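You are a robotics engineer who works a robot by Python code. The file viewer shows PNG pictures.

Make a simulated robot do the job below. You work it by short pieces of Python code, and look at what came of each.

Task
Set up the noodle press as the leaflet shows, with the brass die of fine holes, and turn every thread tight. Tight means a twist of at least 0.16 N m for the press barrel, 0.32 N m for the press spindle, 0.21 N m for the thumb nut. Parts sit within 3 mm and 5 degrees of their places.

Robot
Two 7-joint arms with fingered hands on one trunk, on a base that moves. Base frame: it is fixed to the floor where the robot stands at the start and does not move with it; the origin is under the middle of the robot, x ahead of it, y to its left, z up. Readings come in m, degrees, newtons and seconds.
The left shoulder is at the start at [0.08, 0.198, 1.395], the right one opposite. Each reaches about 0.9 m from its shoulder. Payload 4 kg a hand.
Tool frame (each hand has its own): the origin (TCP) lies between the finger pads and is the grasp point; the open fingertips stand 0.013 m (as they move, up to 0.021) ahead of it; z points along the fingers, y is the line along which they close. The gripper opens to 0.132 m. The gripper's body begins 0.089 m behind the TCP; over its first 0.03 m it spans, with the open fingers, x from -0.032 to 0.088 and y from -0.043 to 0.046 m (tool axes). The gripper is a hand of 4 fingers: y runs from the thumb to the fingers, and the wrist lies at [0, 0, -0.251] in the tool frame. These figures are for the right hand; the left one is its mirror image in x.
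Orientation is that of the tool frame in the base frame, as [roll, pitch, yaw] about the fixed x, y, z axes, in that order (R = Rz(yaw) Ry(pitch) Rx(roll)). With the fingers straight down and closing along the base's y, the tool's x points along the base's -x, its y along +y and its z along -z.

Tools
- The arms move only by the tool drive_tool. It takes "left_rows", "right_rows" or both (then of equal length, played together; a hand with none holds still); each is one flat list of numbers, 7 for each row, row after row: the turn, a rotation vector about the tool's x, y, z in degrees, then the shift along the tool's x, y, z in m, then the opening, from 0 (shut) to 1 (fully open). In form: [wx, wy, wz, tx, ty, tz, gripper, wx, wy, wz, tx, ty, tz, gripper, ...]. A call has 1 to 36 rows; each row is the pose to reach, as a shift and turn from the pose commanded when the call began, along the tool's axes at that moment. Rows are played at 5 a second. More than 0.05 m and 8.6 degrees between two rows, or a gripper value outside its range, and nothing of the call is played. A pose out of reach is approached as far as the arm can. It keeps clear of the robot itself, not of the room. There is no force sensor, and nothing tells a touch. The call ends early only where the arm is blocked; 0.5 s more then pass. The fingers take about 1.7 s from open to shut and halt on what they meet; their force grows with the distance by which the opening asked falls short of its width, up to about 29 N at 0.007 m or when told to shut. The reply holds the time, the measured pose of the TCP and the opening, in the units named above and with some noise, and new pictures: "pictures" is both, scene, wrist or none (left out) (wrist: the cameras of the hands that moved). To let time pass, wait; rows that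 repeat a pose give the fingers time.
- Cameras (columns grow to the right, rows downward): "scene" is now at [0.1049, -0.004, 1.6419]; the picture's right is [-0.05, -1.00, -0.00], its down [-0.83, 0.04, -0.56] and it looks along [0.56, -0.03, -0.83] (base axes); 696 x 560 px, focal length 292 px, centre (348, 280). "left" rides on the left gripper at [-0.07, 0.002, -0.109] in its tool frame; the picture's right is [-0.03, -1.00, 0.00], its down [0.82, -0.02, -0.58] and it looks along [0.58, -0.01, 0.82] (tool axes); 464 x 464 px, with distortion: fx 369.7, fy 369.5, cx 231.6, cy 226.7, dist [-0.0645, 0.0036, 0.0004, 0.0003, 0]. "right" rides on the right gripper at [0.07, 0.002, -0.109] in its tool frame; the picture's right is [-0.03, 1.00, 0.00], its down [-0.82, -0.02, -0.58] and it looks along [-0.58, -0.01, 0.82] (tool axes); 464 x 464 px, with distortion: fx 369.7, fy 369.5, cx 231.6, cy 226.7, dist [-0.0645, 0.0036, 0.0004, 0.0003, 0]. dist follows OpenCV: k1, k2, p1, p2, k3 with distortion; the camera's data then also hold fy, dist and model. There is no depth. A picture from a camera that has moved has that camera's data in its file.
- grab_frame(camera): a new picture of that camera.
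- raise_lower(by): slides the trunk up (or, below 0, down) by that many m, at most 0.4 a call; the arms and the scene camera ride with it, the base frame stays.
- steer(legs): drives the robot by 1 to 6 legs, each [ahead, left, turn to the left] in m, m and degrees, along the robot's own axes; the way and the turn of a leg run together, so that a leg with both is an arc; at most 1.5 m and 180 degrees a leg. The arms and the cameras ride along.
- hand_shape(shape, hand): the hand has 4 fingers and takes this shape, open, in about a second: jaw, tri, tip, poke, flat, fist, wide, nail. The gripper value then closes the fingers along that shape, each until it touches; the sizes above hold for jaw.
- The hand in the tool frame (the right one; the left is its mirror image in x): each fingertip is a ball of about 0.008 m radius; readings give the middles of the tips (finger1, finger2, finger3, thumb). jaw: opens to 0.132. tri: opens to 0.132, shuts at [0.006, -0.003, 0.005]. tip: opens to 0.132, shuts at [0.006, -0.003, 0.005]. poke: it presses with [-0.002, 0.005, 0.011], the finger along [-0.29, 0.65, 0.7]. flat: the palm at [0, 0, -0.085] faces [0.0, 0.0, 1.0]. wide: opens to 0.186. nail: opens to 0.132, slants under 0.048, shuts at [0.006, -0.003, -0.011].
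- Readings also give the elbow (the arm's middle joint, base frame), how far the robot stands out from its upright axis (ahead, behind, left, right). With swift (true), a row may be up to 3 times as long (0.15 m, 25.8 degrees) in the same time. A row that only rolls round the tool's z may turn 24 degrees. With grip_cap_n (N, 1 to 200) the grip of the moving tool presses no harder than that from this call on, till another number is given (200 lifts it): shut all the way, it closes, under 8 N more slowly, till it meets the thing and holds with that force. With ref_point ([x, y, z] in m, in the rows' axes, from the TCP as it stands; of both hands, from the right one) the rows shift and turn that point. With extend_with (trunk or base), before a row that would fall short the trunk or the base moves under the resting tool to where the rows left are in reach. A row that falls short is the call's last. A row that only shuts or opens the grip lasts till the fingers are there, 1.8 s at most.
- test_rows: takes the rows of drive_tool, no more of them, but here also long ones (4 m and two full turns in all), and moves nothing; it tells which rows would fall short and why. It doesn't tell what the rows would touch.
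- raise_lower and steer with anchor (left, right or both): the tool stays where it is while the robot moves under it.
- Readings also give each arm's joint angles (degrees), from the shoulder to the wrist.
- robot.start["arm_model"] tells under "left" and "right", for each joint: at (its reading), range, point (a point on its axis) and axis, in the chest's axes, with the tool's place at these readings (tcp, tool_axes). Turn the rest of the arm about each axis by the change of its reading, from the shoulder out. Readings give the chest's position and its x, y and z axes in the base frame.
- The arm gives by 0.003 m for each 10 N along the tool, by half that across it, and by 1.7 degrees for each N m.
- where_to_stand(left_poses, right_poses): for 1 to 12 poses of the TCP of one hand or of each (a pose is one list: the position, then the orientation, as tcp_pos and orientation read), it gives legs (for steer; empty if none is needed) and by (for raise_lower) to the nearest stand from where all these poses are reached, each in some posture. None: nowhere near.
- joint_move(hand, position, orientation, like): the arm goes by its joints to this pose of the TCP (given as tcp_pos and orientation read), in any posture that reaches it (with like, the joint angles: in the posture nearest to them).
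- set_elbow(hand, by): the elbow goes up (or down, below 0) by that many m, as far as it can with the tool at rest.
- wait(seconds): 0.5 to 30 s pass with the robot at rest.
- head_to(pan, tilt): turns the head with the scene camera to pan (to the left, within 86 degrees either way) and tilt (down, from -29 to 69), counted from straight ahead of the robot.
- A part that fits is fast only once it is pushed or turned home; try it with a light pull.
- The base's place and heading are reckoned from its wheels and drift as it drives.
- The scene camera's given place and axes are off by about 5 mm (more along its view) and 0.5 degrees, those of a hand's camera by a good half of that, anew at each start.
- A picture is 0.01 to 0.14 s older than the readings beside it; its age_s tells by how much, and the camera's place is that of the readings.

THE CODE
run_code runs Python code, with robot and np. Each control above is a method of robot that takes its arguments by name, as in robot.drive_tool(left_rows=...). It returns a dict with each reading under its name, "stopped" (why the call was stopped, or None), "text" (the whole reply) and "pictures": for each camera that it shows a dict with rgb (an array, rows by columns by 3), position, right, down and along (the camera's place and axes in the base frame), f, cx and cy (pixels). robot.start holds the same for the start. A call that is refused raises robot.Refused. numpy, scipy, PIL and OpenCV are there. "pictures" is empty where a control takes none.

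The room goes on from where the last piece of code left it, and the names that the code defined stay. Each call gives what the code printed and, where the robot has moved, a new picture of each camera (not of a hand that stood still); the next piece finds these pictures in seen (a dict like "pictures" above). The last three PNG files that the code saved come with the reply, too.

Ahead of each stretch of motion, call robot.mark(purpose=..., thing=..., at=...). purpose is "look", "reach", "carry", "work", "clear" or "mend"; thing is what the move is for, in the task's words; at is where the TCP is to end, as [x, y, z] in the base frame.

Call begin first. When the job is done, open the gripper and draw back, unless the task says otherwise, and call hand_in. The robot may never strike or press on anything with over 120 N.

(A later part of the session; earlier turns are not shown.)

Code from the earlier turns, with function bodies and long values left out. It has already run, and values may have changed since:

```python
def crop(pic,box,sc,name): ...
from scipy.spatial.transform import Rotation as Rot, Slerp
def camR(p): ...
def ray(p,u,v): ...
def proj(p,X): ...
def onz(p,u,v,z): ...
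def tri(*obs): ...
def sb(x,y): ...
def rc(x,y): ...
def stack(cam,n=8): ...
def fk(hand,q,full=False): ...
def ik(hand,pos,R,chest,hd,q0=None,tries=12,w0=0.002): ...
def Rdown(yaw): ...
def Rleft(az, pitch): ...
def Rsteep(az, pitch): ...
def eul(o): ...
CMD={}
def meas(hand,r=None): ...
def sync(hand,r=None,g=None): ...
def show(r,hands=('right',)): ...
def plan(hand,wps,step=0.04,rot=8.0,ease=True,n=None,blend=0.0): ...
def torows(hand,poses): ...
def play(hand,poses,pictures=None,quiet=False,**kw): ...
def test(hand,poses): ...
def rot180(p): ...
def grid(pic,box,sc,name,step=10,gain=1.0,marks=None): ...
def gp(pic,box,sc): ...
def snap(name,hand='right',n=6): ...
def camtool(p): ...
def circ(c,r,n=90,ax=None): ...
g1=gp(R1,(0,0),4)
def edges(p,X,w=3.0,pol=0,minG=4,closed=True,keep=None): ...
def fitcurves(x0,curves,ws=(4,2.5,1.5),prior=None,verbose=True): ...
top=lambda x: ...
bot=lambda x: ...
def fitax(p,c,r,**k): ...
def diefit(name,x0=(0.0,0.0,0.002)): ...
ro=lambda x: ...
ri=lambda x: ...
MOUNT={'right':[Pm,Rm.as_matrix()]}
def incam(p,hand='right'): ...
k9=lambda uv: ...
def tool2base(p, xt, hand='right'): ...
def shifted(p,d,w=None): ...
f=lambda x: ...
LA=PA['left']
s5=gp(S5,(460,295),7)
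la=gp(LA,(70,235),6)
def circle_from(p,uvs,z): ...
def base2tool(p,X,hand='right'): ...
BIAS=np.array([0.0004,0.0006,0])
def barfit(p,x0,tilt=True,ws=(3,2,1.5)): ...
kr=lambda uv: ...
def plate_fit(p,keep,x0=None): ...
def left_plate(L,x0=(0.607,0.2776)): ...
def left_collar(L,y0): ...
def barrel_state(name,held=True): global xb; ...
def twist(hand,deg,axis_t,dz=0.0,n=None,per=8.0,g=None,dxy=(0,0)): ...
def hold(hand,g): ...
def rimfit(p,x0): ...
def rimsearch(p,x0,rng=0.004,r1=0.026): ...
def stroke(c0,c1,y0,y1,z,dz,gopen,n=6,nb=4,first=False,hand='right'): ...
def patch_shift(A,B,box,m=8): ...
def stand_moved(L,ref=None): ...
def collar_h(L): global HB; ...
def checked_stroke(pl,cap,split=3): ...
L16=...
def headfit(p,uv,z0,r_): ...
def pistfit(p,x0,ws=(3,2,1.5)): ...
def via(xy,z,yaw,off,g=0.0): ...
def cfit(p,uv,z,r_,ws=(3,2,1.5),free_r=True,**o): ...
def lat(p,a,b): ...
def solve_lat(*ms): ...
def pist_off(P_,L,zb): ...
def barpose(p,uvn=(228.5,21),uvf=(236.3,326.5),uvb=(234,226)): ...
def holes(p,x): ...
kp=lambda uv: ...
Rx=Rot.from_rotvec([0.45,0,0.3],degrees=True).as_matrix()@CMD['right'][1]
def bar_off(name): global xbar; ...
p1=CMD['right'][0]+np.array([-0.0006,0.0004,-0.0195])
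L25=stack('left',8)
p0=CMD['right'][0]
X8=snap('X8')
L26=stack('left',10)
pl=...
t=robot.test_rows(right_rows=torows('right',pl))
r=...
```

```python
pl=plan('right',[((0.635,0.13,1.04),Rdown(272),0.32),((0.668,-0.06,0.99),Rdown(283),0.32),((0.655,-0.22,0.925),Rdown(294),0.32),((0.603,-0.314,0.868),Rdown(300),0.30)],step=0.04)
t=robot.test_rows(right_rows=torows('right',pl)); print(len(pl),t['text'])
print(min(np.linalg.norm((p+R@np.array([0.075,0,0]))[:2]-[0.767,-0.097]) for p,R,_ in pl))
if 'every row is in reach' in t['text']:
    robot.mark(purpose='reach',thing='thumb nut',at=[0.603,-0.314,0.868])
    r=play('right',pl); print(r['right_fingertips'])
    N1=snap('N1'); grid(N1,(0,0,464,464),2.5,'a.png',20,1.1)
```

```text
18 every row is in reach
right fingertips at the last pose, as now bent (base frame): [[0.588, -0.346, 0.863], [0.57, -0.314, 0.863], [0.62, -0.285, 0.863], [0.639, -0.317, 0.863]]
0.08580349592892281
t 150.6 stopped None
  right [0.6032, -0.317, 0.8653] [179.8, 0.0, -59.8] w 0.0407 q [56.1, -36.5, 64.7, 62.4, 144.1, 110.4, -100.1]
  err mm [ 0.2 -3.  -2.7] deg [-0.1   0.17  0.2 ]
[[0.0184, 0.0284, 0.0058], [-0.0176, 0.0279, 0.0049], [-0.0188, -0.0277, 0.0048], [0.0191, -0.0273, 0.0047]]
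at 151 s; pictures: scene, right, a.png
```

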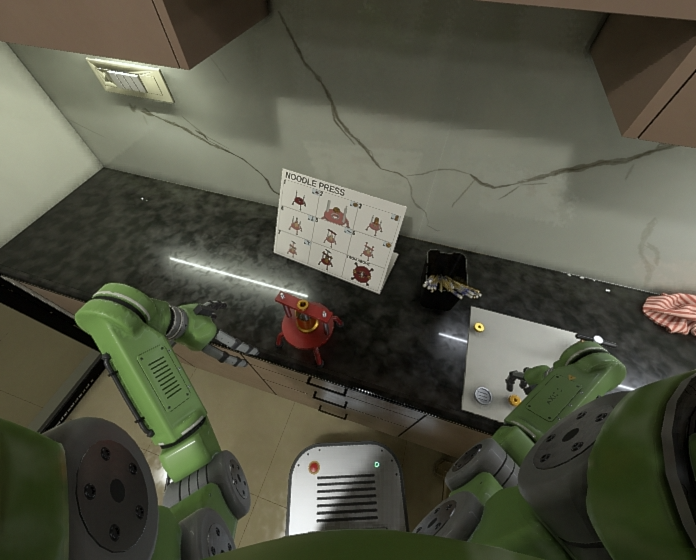

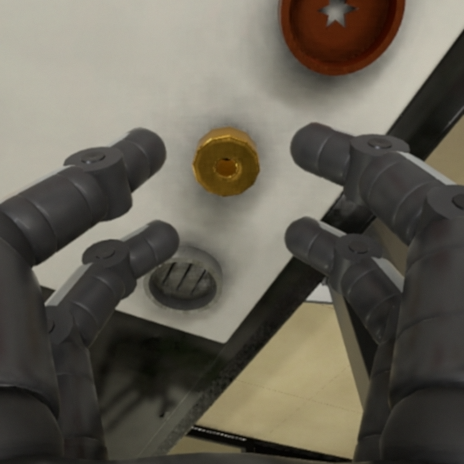

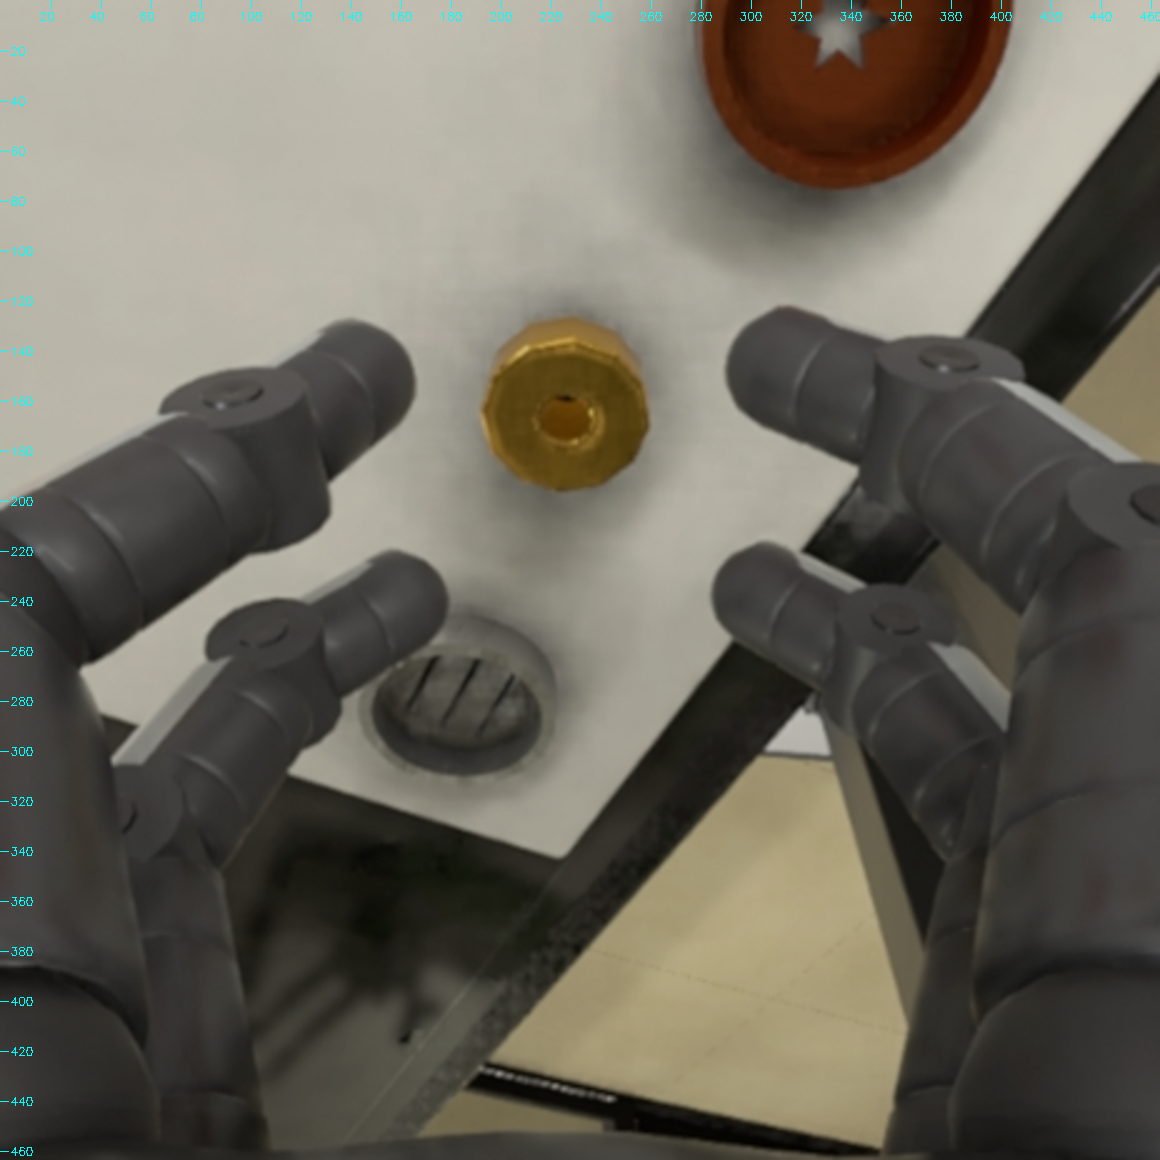

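```python
g=gp(N1,(0,0),2.5)
print(tri(g(566,417),la(381,270)),tri(g(566,417),s5(414,726)),tri(g1(409,954),la(1026,308)))
for z in (0.833,0.836,0.839): print(cfit(N1,(226.2,166.5),z,0.0138,ws=(2,1.5),keep=lambda uv:uv[:,1]>150))
grid(N1,(180,115,275,210),11,'a.png',10,1.1)
grid(LA,(120,262,150,290),30,'b.png',5,1.0,np.vstack([proj(LA,circ([0.6034,-0.3159,z],r_,40)) for z,r_ in [(0.835,0.0138),(0.825,0.0138),(0.818,0.008)]]))
```

```text
(array([ 0.6057, -0.3166,  0.8344]), [0.0018, 0.0018]) (array([ 0.6063, -0.3158,  0.833 ]), [0.0009, 0.0009]) (array([ 0.7846, -0.2027,  0.8364]), [0.0003, 0.0003])
fit [ 0.6067 -0.3149  0.0139] med px 0.31 n [84]
[ 0.6067 -0.3149  0.833   0.0139]
fit [ 0.6074 -0.3162  0.0136] med px 0.31 n [84]
[ 0.6074 -0.3162  0.836   0.0136]
fit [ 0.608  -0.3175  0.0133] med px 0.31 n [84]
[ 0.608  -0.3175  0.839   0.0133]
at 151 s; pictures: a.png, b.png
```

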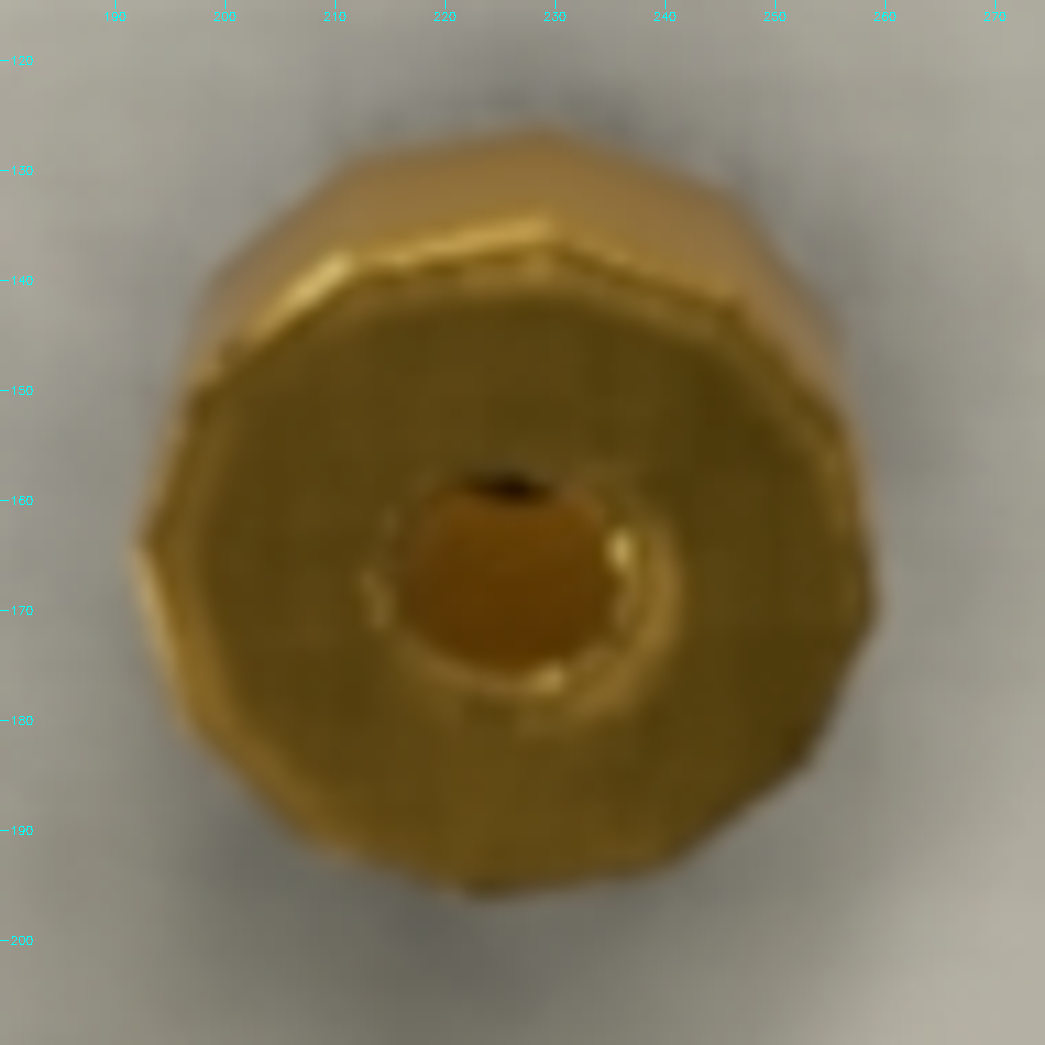

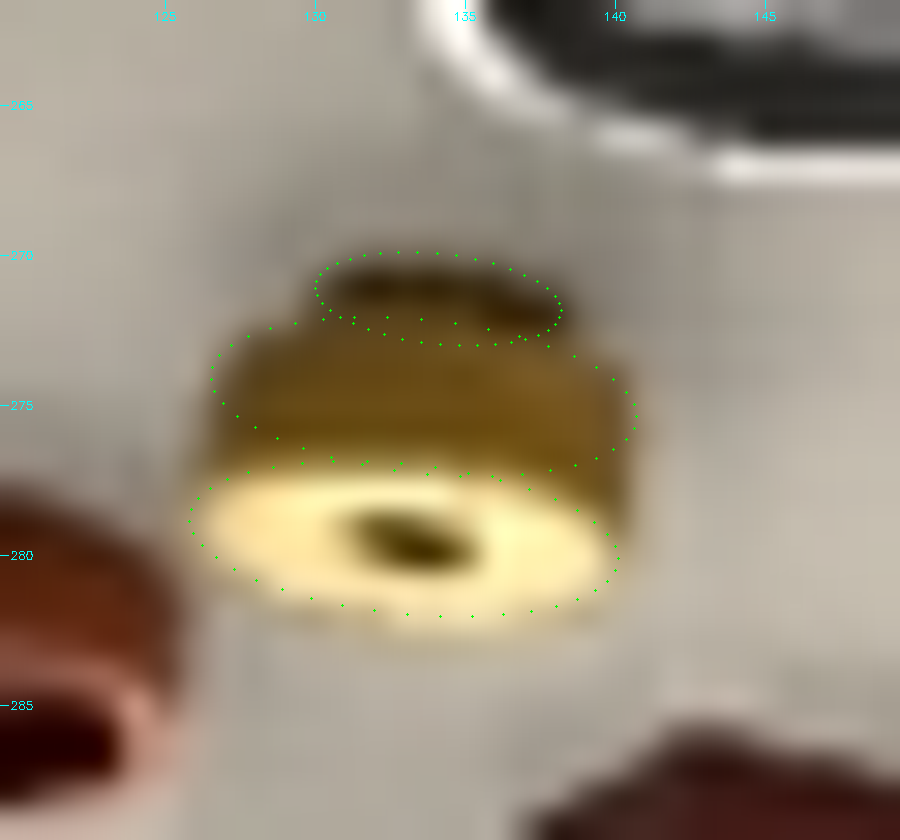

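```python
RN=0.0137
def nutfit(p,uv=None,z0=0.0,x0=None,ws=(4,2.5,1.5),keep=None,name='a.png'):
    q=incam(p); c=onz(q,*uv,z0) if x0 is None else np.array(x0[:3])
    x=fitcurves(c,[(q,lambda x:circ(x[:3],RN,96),dict(keep=keep))],ws=ws)
    if name: grid(p,(150,120,315,270),6.5,name,10,1.1,proj(q,circ(x,RN,48)))
    return x
nb=np.array([0.6072,-0.3158,0.835]); xt=base2tool(N1,nb); print(xt)
Rn=CMD['right'][1]; tp=CMD['right'][0]+Rn@(xt-BIAS-[0,0,-0.001]); print(tp)
robot.mark(purpose='reach',thing='thumb nut',at=list(tp))
r=play('right',plan('right',[(tp+[0,0,0.012],None,0.26),(tp,None,0.22)],step=0.011)); print(r['right_fingertips'])
N2=snap('N2'); xt=nutfit(N2,x0=[0.0004,0.0006,-0.001],ws=(6,4,2.5,1.5)); print(tool2base(N2,xt))
```

```text
[ 0.0004 -0.0015  0.0312]
[ 0.6048 -0.313   0.8358]
t 152.0 stopped None
  right [0.6067, -0.3136, 0.8352] [179.8, 0.1, -59.9] w 0.0288 q [55.5, -33.2, 59.8, 60.1, 146.8, 105.0, -96.8]
  err mm [ 1.9192 -0.6311 -0.6499] deg [-0.01  0.22  0.1 ]
[[0.0184, 0.0222, 0.0046], [-0.0179, 0.0229, 0.0046], [-0.0178, -0.023, 0.0056], [0.02, -0.022, 0.0053]]
fit [0.001  0.0025 0.0024] med px 0.35 n [96]
[ 0.6075 -0.316   0.8343]
at 152 s; pictures: scene, right, a.png
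```

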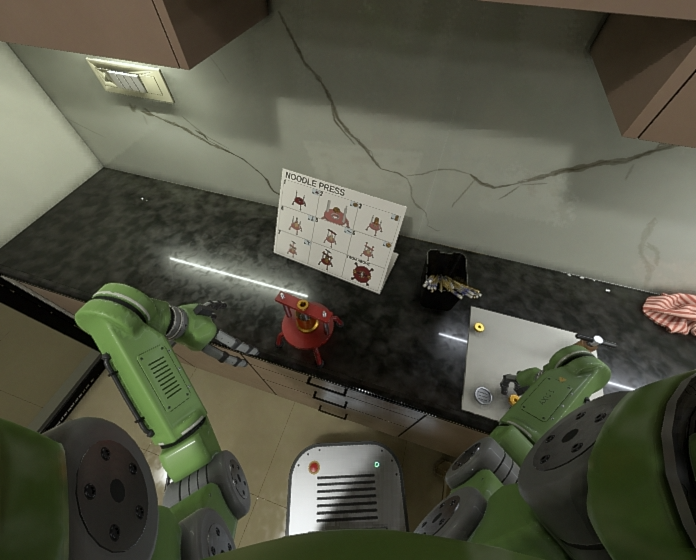

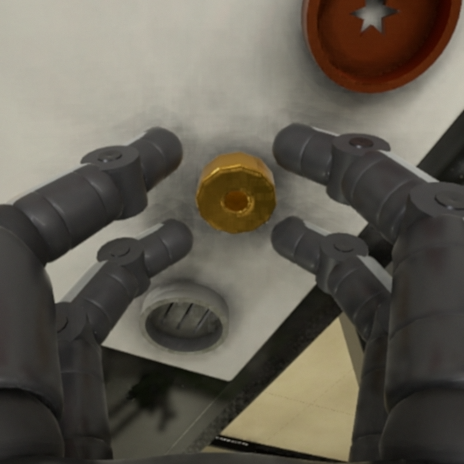

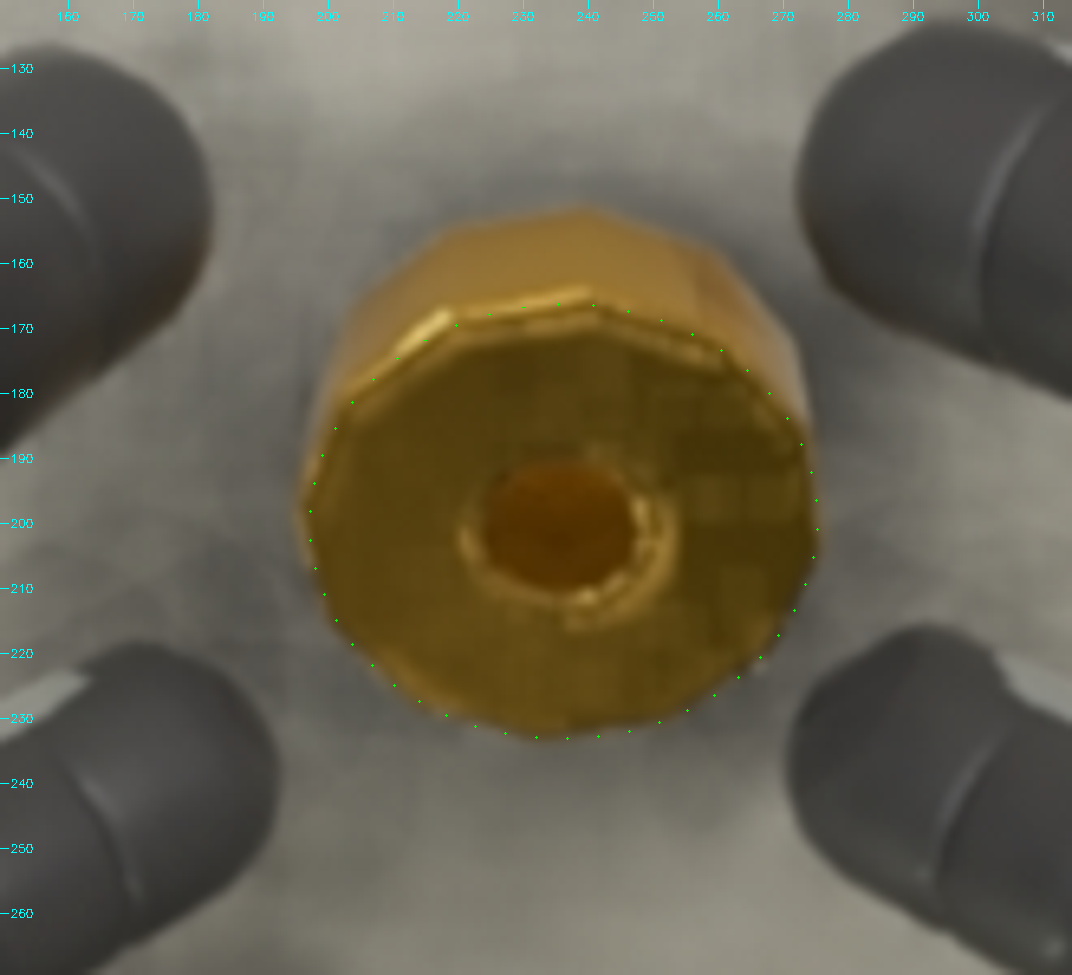

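```python
tp=CMD['right'][0]+Rn@np.array([0.0005,0.0017,0.002])
robot.mark(purpose='reach',thing='thumb nut',at=list(tp))
r=play('right',[(tp,Rn,0.19),(tp,Rn,0.15)]+[(tp,Rn,0.0)]*5,grip_cap_n=20); print(r['right_fingertips'])
N3=snap('N3'); kn=lambda uv:(abs(uv[:,0]-231)<14)|(abs(uv[:,1]-200)<14)
xt=nutfit(N3,x0=[0.0004,0.0006,0.0],keep=kn,name='b.png')
robot.mark(purpose='carry',thing='thumb nut',at=list(tp+[0,0,0.03]))
r=play('right',plan('right',[(tp+[0,0,0.03],None,0)],step=0.012)); print(r['right_fingertips'])
N4=snap('N4'); xn=nutfit(N4,x0=xt,keep=kn)
```

```text
t 154.3 stopped None
  right [0.6058, -0.3147, 0.834] [179.8, 0.0, -59.9] w 0.0059 q [55.7, -33.3, 59.6, 60.2, 147.0, 104.6, -96.8]
  err mm [ 2.2415 -0.4481  0.1501] deg [-0.1   0.17  0.1 ]
[[0.0182, 0.0031, 0.0006], [-0.018, -0.0018, 0.0019], [-0.0179, -0.0077, 0.0026], [0.0188, -0.0062, 0.0021]]
fit [ 0.0009  0.0004 -0.0012] med px 0.6 n [13]
t 155.8 stopped None
  right [0.6037, -0.315, 0.8643] [179.8, 0.0, -59.9] w 0.0 q [55.9, -36.6, 64.3, 62.9, 144.1, 110.5, -99.9]
  err mm [ 0.1415 -0.7481  0.4501] deg [-0.1   0.17  0.1 ]
[[0.0173, 0.0022, 0.0027], [-0.0179, -0.0021, 0.0029], [-0.0178, -0.01, 0.0039], [0.0194, -0.0041, 0.0031]]
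fit [-0.0016  0.0017  0.0018] med px 0.64 n [17]
at 156 s; pictures: scene, right, b.png, a.png
```

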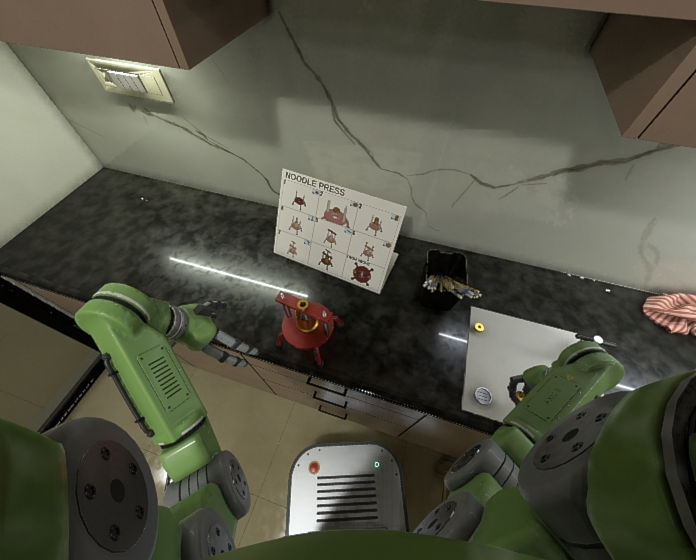

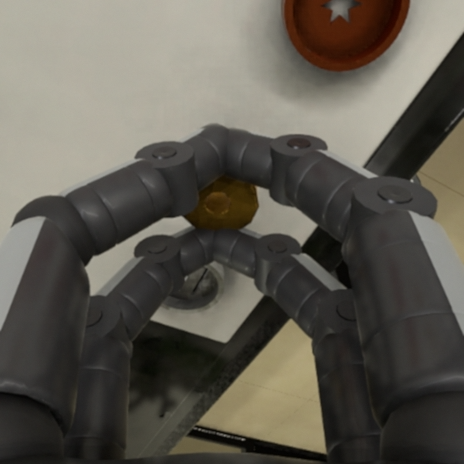

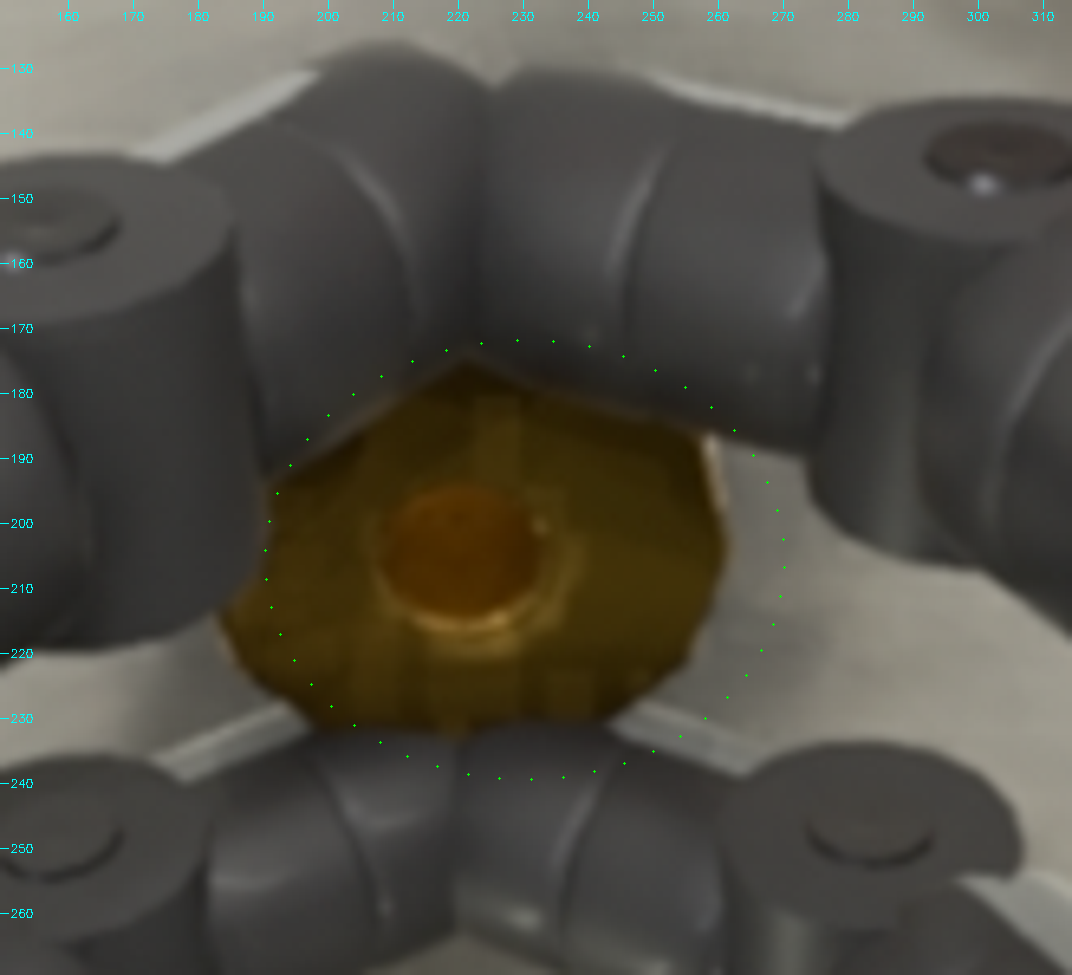

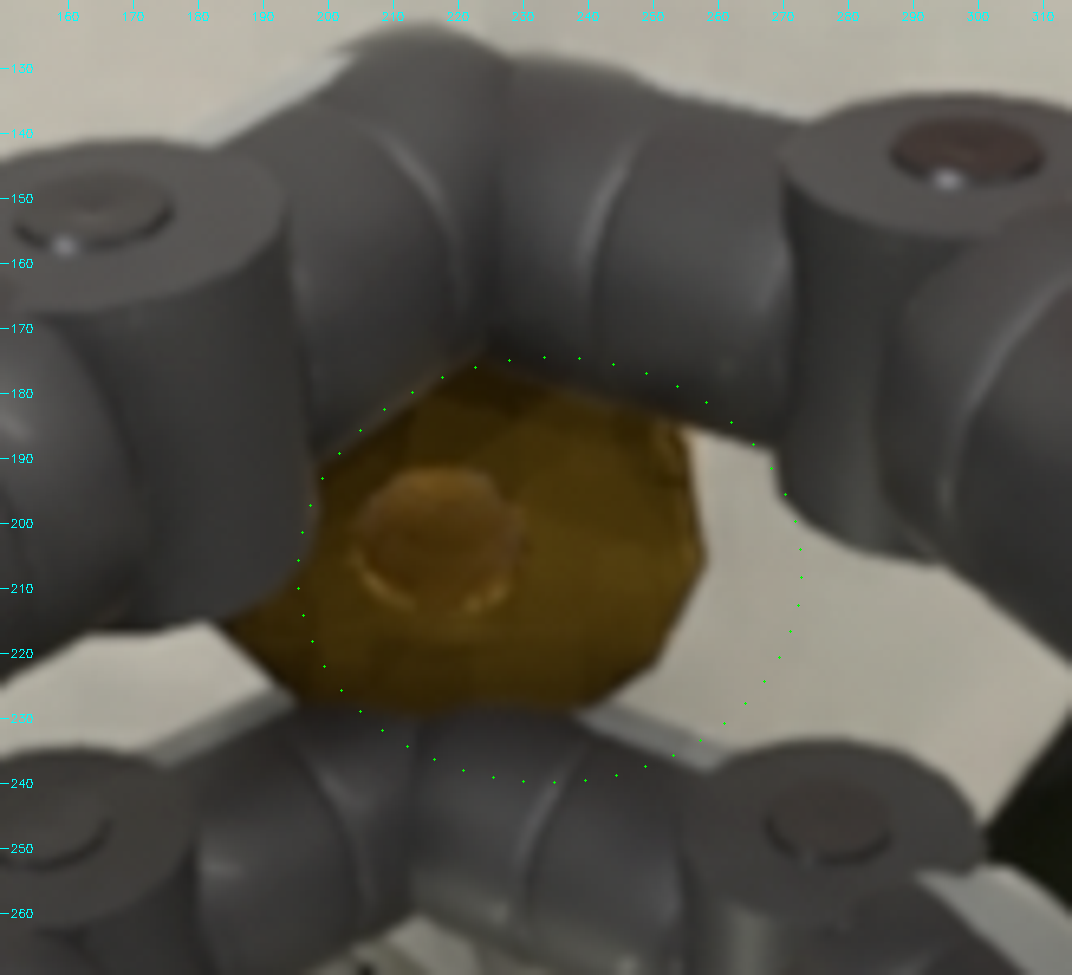

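```python
q=incam(N4)
for z in (-0.002,0,0.002):
    c=onz(q,217,202.8,z); print(c,[round(float(np.linalg.norm(onz(q,*uv,z+0.001)-c)),4) for uv in [(258,205),(251,221.5)]])
grid(X8,(180,0,280,60),11,'a.png',10,1.3); grid(X8,(180,235,280,300),11,'b.png',10,1.3)
ZT=0.9925
bu=cfit(X8,(225.5,172.5),ZT+0.009,0.0139,pol=-1); tR=cfit(X8,(215,15),1.006,0.003,ws=(2.5,1.5)); 
print(bu,tR,onz(X8,228,286,1.006),[onz(X8,*uv,ZT) for uv in [(205,289),(257.5,288)]])
```

```text
[ 0.0035 -0.004  -0.002 ] [0.0141, 0.0145]
[ 0.0022 -0.0041  0.    ] [0.0144, 0.0147]
[ 0.001  -0.0043  0.002 ] [0.0146, 0.015]
fit [0.6038 0.2813 0.014 ] med px 0.1 n [120]
fit [0.5986 0.2203 0.0034] med px 0.47 n [75]
[0.6038 0.2813 1.0015 0.014 ] [0.5986 0.2203 1.006  0.0034] [0.6105 0.3434 1.006 ] [array([0.6258, 0.3573, 0.9925]), array([0.5958, 0.3603, 0.9925])]
at 156 s; pictures: a.png, b.png
```

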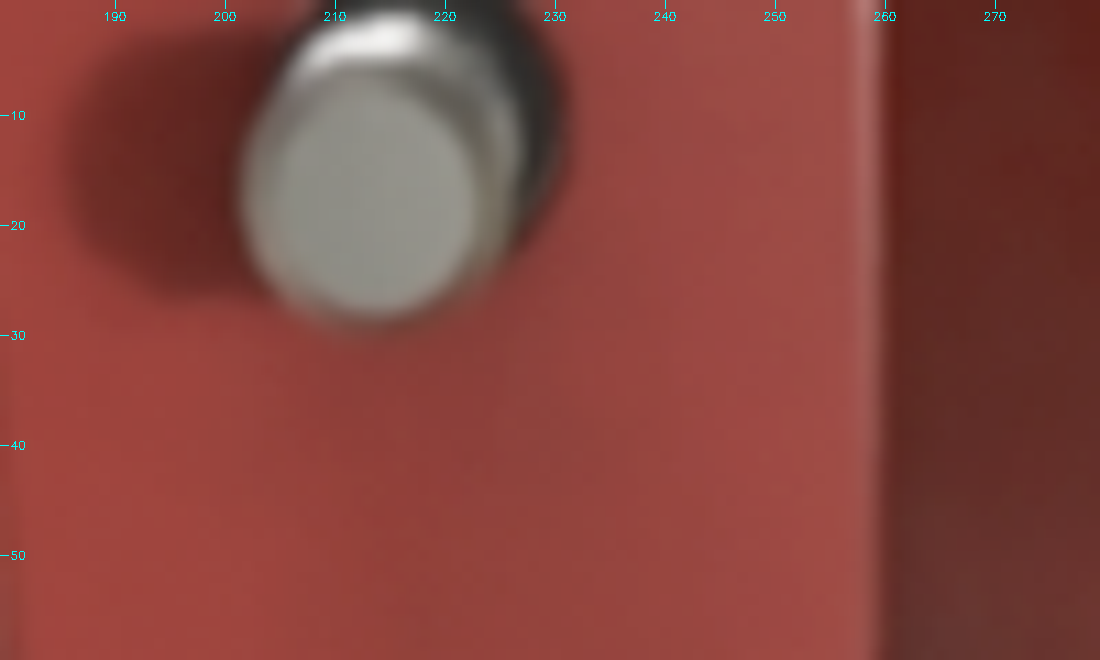

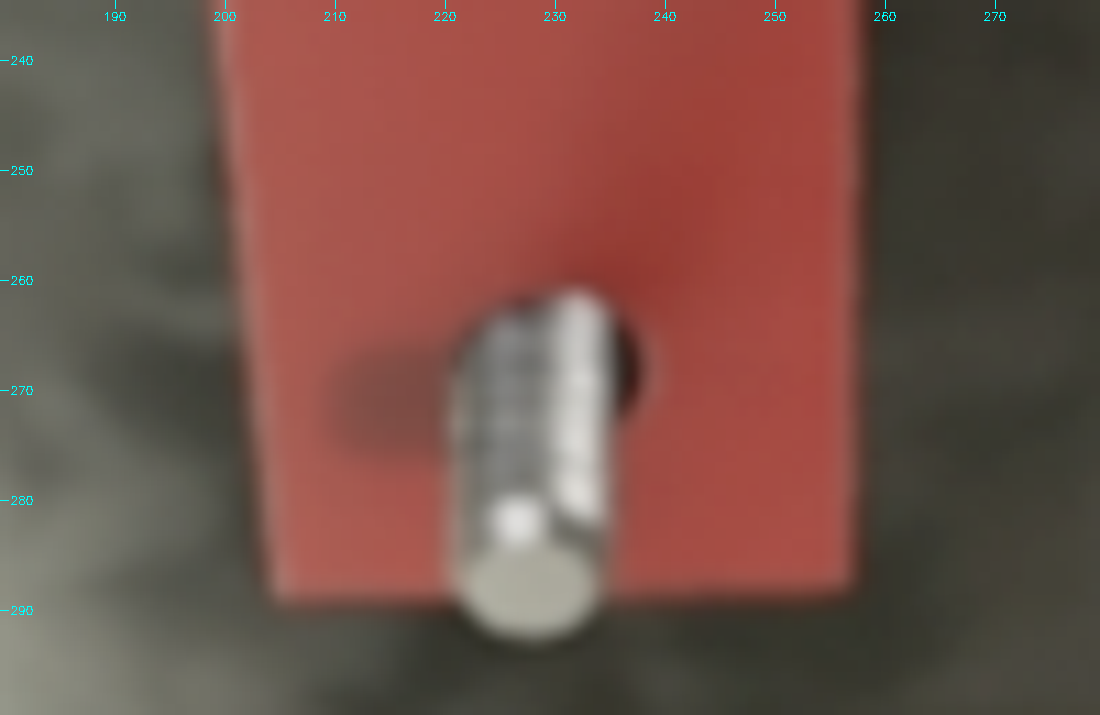

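```python
stR=onz(X8,213.6,17.5,1.006); stL=onz(X8,227.8,288,1.0065); print(stR,stL,np.linalg.norm((stL-stR)[:2]))
u_=(stL-stR)[:2]/np.linalg.norm((stL-stR)[:2]); stL[:2]=stR[:2]+0.1225*u_; stL[2]=1.006
MODEL=dict(stR=stR,stL=stL,bush=bu[:3],c1=onz(X8,204.4,289.3,ZT),c2=onz(X8,257.2,288.2,ZT))
xn=np.array([0.002,-0.0041,0.0003])
YN=425
pl=plan('right',[via((0.655,-0.22),0.925,315,xn),via((0.668,-0.06),0.99,342,xn),via((0.655,0.13),1.045,378,xn),via((0.625,0.29),1.05,412,xn),via(stL[:2]+[0,0.0005],1.036,YN,xn)],step=0.035)
t=robot.test_rows(right_rows=torows('right',pl)); print(len(pl),t['text'])
print(min(np.linalg.norm((p+R@np.array([0.075,0,0]))[:2]-[0.767,-0.097]) for p,R,_ in pl))
for p,R,_ in pl[5:12]: print(p+R@np.array([0.088,0,-0.1]))
```

```text
[0.5991 0.2207 1.006 ] [0.6107 0.3443 1.0065] 0.12411331411635332
22 every row is in reach
right fingertips at the last pose, as now bent (base frame): [[0.623, 0.354, 1.033], [0.604, 0.323, 1.032], [0.598, 0.326, 1.03], [0.618, 0.358, 1.032]]
0.031446581272472775
[ 0.7303 -0.2178  1.0507]
[ 0.738  -0.1787  1.0638]
[ 0.744  -0.1386  1.0762]
[ 0.748  -0.0982  1.0879]
[ 0.7503 -0.0567  1.0994]
[ 0.7509 -0.0144  1.1117]
[0.7497 0.0281 1.1235]
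at 156 s; pictures: scene
```

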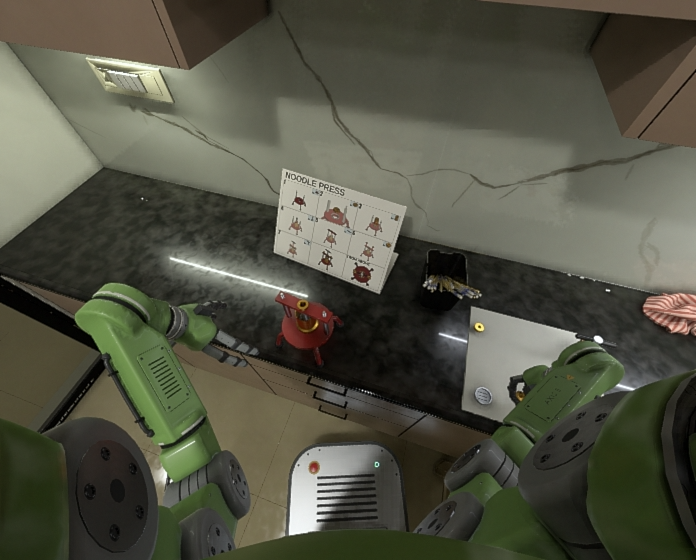

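```python
robot.mark(purpose='carry',thing='thumb nut',at=list(pl[-1][0]))
r=play('right',pl); print(r['right_fingertips'])
N5=snap('N5'); L27=stack('left',8)
grid(N5,(120,60,340,300),4.6,'a.png',20,1.5,np.array([proj(N5,v) for v in MODEL.values()]))
grid(L27,(215,250,315,360),9.5,'b.png',10,1.5)
```

```text
t 161.4 stopped None
  right [0.6138, 0.3374, 1.0338] [179.9, 0.3, 65.3] w 0.0 q [-38.4, 23.9, 53.6, 24.2, 134.6, 127.3, -140.2]
  err mm [ 0.3425 -2.2539 -2.2   ] deg [-0.31  0.04  0.3 ]
[[0.0184, 0.003, 0.003], [-0.0184, -0.0034, 0.0029], [-0.0174, -0.0088, 0.0058], [0.0194, -0.0041, 0.0031]]
at 161 s; pictures: scene, right, a.png, b.png
```

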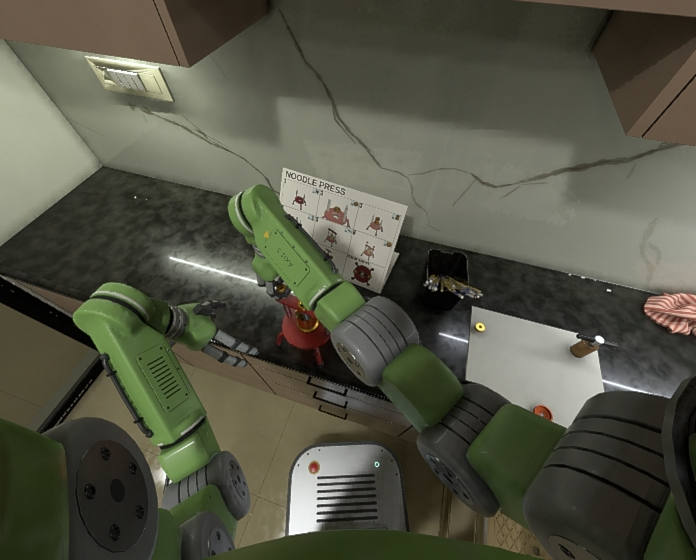

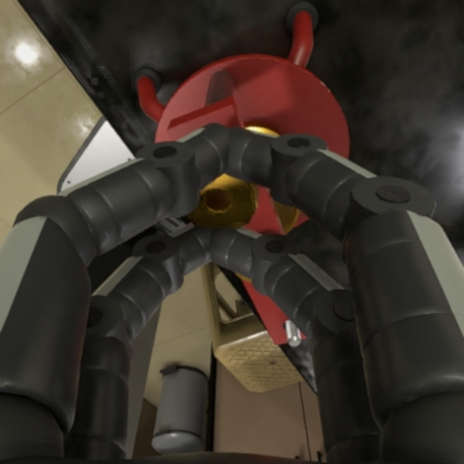

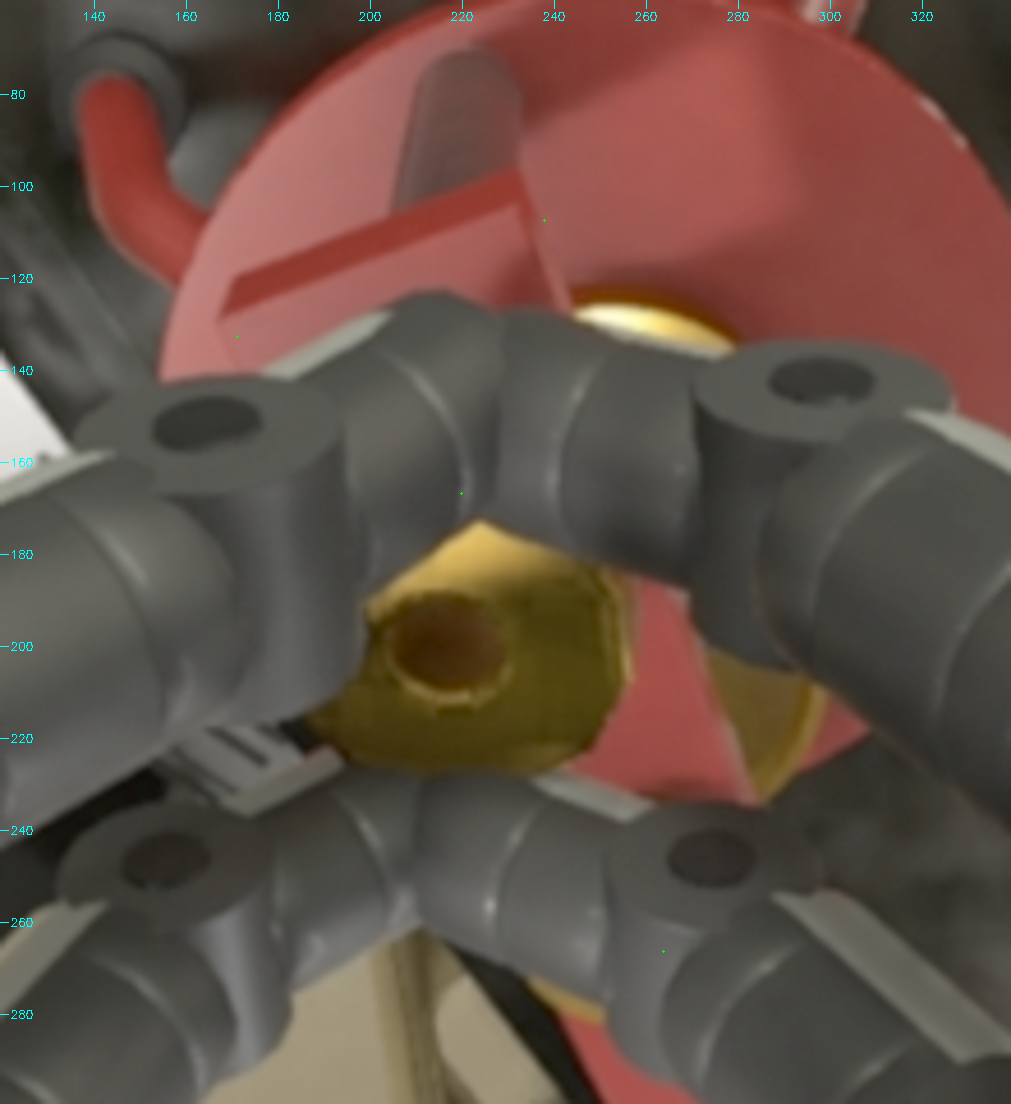

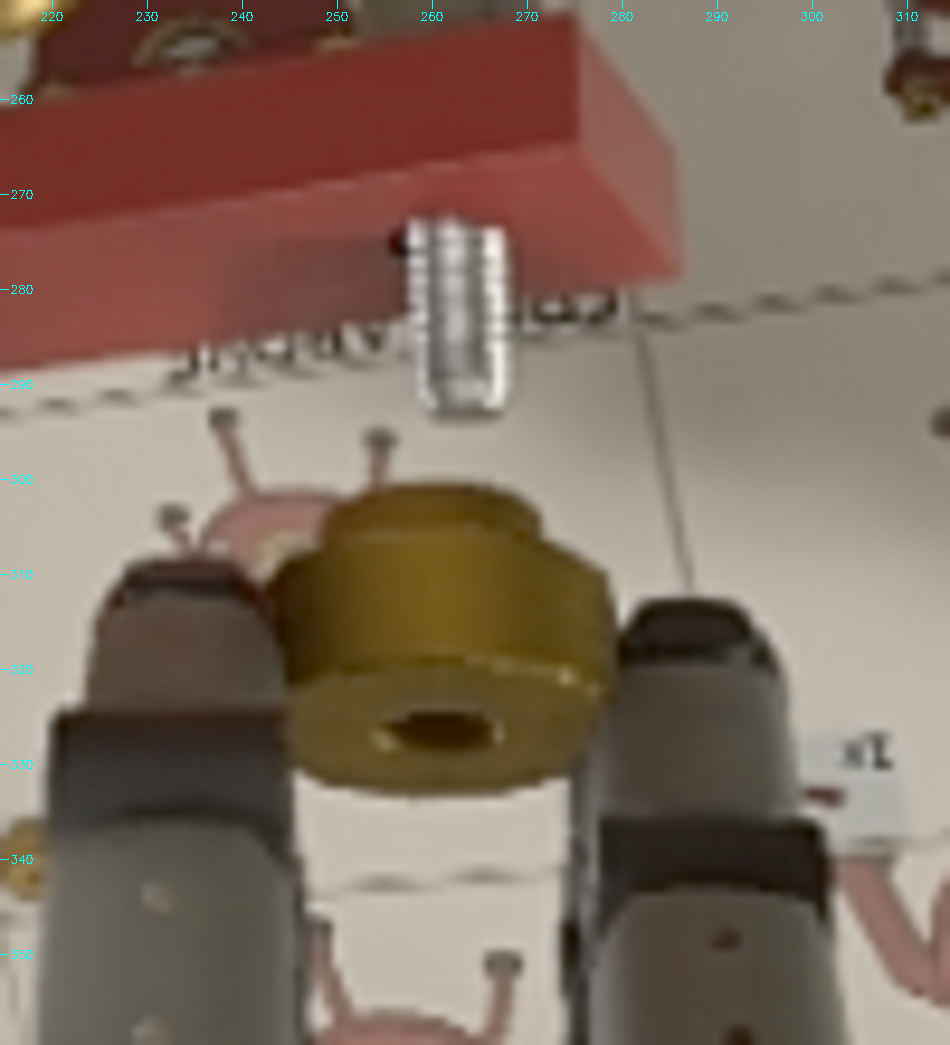

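```python
def nut_left(L,uv,ztop,tilt0=(0,0),name='b.png',box=(230,280,300,345)):
    c=onz(L,*uv,ztop); v=c[:2]-L['position'][:2]; v/=np.linalg.norm(v); e_al=np.r_[v,0]; e_la=np.array([-v[1],v[0],0])
    ax=lambda x:(np.array([0,0,1.])+x[2]*e_la+x[3]*e_al)/np.linalg.norm([1,x[2],x[3]])
    ctr=lambda x:c+x[0]*e_la+np.array([0,0,x[1]])
    near=lambda d:(lambda uv:(uv[:,1]<uv[:,1].mean()-0.5)&(abs(uv[:,0]-uv[:,0].mean())<d))
    cur=[(L,lambda x:circ(ctr(x)-ax(x)*0.0004,0.0135,80,ax(x)),dict(keep=lambda uv:abs(uv[:,0]-uv[:,0].mean())<13)),
         (L,lambda x:circ(ctr(x),0.0043,30,ax(x)),dict(pol=1)),
         (L,lambda x:circ(ctr(x)-ax(x)*0.010,0.0137,80,ax(x)),dict(keep=lambda uv:(uv[:,1]<uv[:,1].mean())&(abs(uv[:,0]-uv[:,0].mean())>11)&(abs(uv[:,0]-uv[:,0].mean())<17.5))),
         (L,lambda x:circ(ctr(x)-ax(x)*x[4],x[5],60,ax(x)),dict(keep=lambda uv:(uv[:,1]<uv[:,1].mean()+0.5)))]
    x=fitcurves([0,0,*tilt0,0.0165,0.008],cur,ws=(2.5,1.5,1.2))
    grid(L,box,14,name,10,1.5,np.vstack([proj(L,cc[1](x)) for cc in cur]))
    print('tilt deg lateral %.1f along %.1f'%tuple(np.degrees(x[2:4])))
    return ctr(x),ax(x),x[4]
q=incam(N5); zt=tool2base(N5,[0.002,-0.004,0.002])[2]; print(zt)
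ct,axn,hn=nut_left(L27,(261,326.3),zt,(0,-0.12))
studL_left=onz(L27,263.1,291.2,1.006); print(lat(L27,studL_left,ct-axn*hn),ct,axn)
for z in (0,0.002,0.004):
    c=onz(q,216.8,199.3,z); print(c,[round(float(np.linalg.norm(onz(q,*uv,z+0.001)-c)),4) for uv in [(257,206),(249,222),(254.5,186)]])
print(onz(N5,167,129.5,ZT)-MODEL['c2'],onz(N5,233,104,ZT)-MODEL['c1'])
```

```text
1.0326253927008944
fit [-0.0003  0.0003  0.0113 -0.1359  0.0162  0.0085] med px 0.14 n [36, 26, 13, 31]
tilt deg lateral 0.6 along -7.8
(array([0.402 , 0.9157]), np.float64(0.0026945795348905137), np.float64(0.0009119334718264966)) [0.6028 0.3403 1.033 ] [-0.1183  0.0654  0.9908]
[ 0.0036 -0.0041  0.    ] [0.0144, 0.0152, 0.0136]
[ 0.0024 -0.0043  0.002 ] [0.0146, 0.0155, 0.0139]
[ 0.0012 -0.0044  0.004 ] [0.0149, 0.0158, 0.0141]
[-0.0008  0.0019  0.    ] [-0.0011  0.0021  0.    ]
at 161 s; pictures: b.png
```

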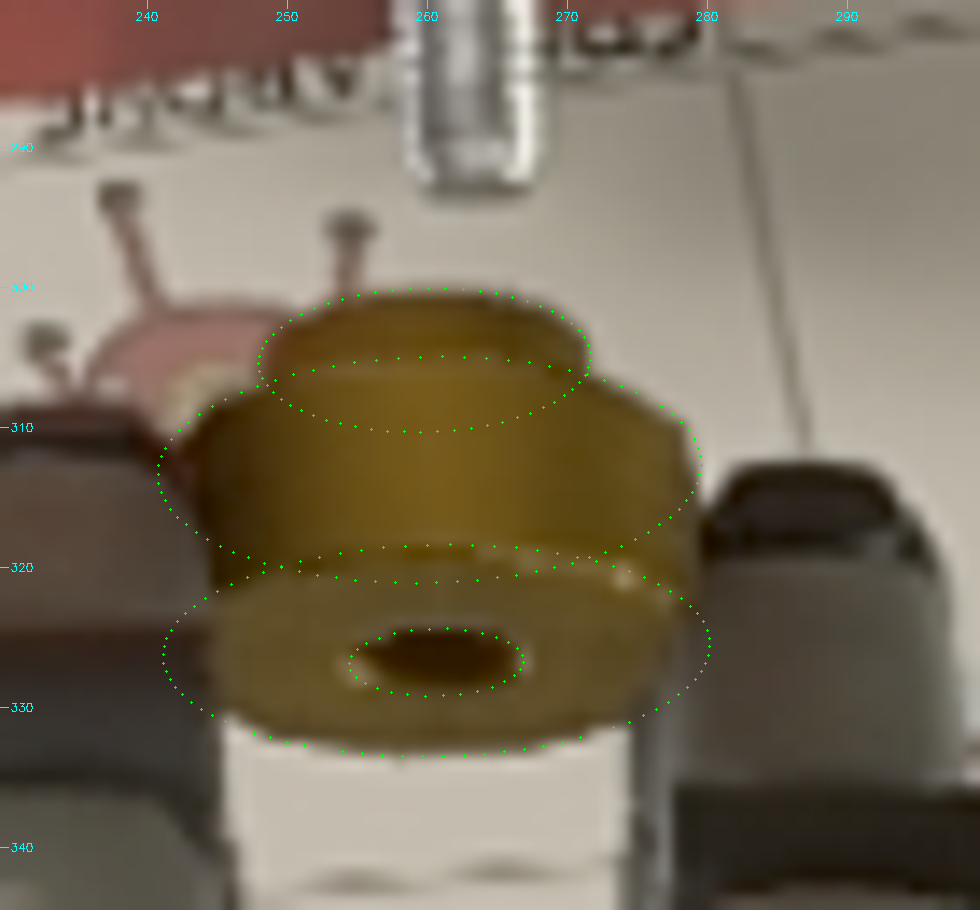

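```python
xn=np.array([0.0027,-0.0042,0.0015])
nt=tool2base(N5,xn); nbm=nt-axn*hn; st=MODEL['stL']+[-0.00095,0.002,0]
print('right delta',(st-nbm)*1000)
n_,l_,_=lat(L27,studL_left,ct-axn*hn); m=lat(N5,st,nbm); d=solve_lat((n_,l_,0),m); print(d*1000)
p0,R0_,_=CMD['right']; Rt=camR(N5)@MOUNT['right'][1].T
nb_tool=xn+Rt.T@(-axn*hn); ax_tool=Rt.T@axn; print(nb_tool,ax_tool)
w=np.cross(axn,[0,0,1.]); Q=Rot.from_rotvec(w/np.linalg.norm(w)*np.arccos(axn[2])).as_matrix()
R1_=Q@R0_; pb=p0+R0_@nb_tool+np.r_[d,-(nbm[2]-1.006)+0.004]; p1=pb-R1_@nb_tool
pl=plan('right',[(p1,R1_,0)],n=4); test('right',pl)
robot.mark(purpose='carry',thing='thumb nut',at=list(p1))
r=play('right',pl); print(r['right_fingertips'])
N6=snap('N6'); L28=stack('left',8)
grid(N6,(120,60,340,300),4.6,'a.png',20,1.5)
grid(L28,(225,260,305,345),12,'b.png',10,1.5)
```

```text
right delta [ -2.894    2.2069 -11.0616]
lateral mm [ 2.6946 -3.6216] along mm [ 0.     -0.3602]
[-1.9208  3.786 ]
[ 0.0026 -0.0021  0.0176] [ 0.0072 -0.1324 -0.9911]
4 every row is in reach
right fingertips at the last pose, as now bent (base frame): [[0.624, 0.357, 1.024], [0.603, 0.326, 1.025], [0.597, 0.329, 1.023], [0.618, 0.361, 1.025]]
t 162.5 stopped None
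  right [0.615, 0.3408, 1.027] [-172.2, -0.4, 65.2] w 0.0 q [-34.9, 25.8, 50.2, 24.6, 143.1, 126.5, -141.6]
  err mm [ 1.4036 -1.5    -1.4762] deg [-0.1   0.1   0.24]
[[0.0179, 0.0028, 0.0046], [-0.0184, -0.0034, 0.0029], [-0.0174, -0.0088, 0.0058], [0.0204, -0.0034, 0.0025]]
at 163 s; pictures: scene, right, a.png, b.png
```

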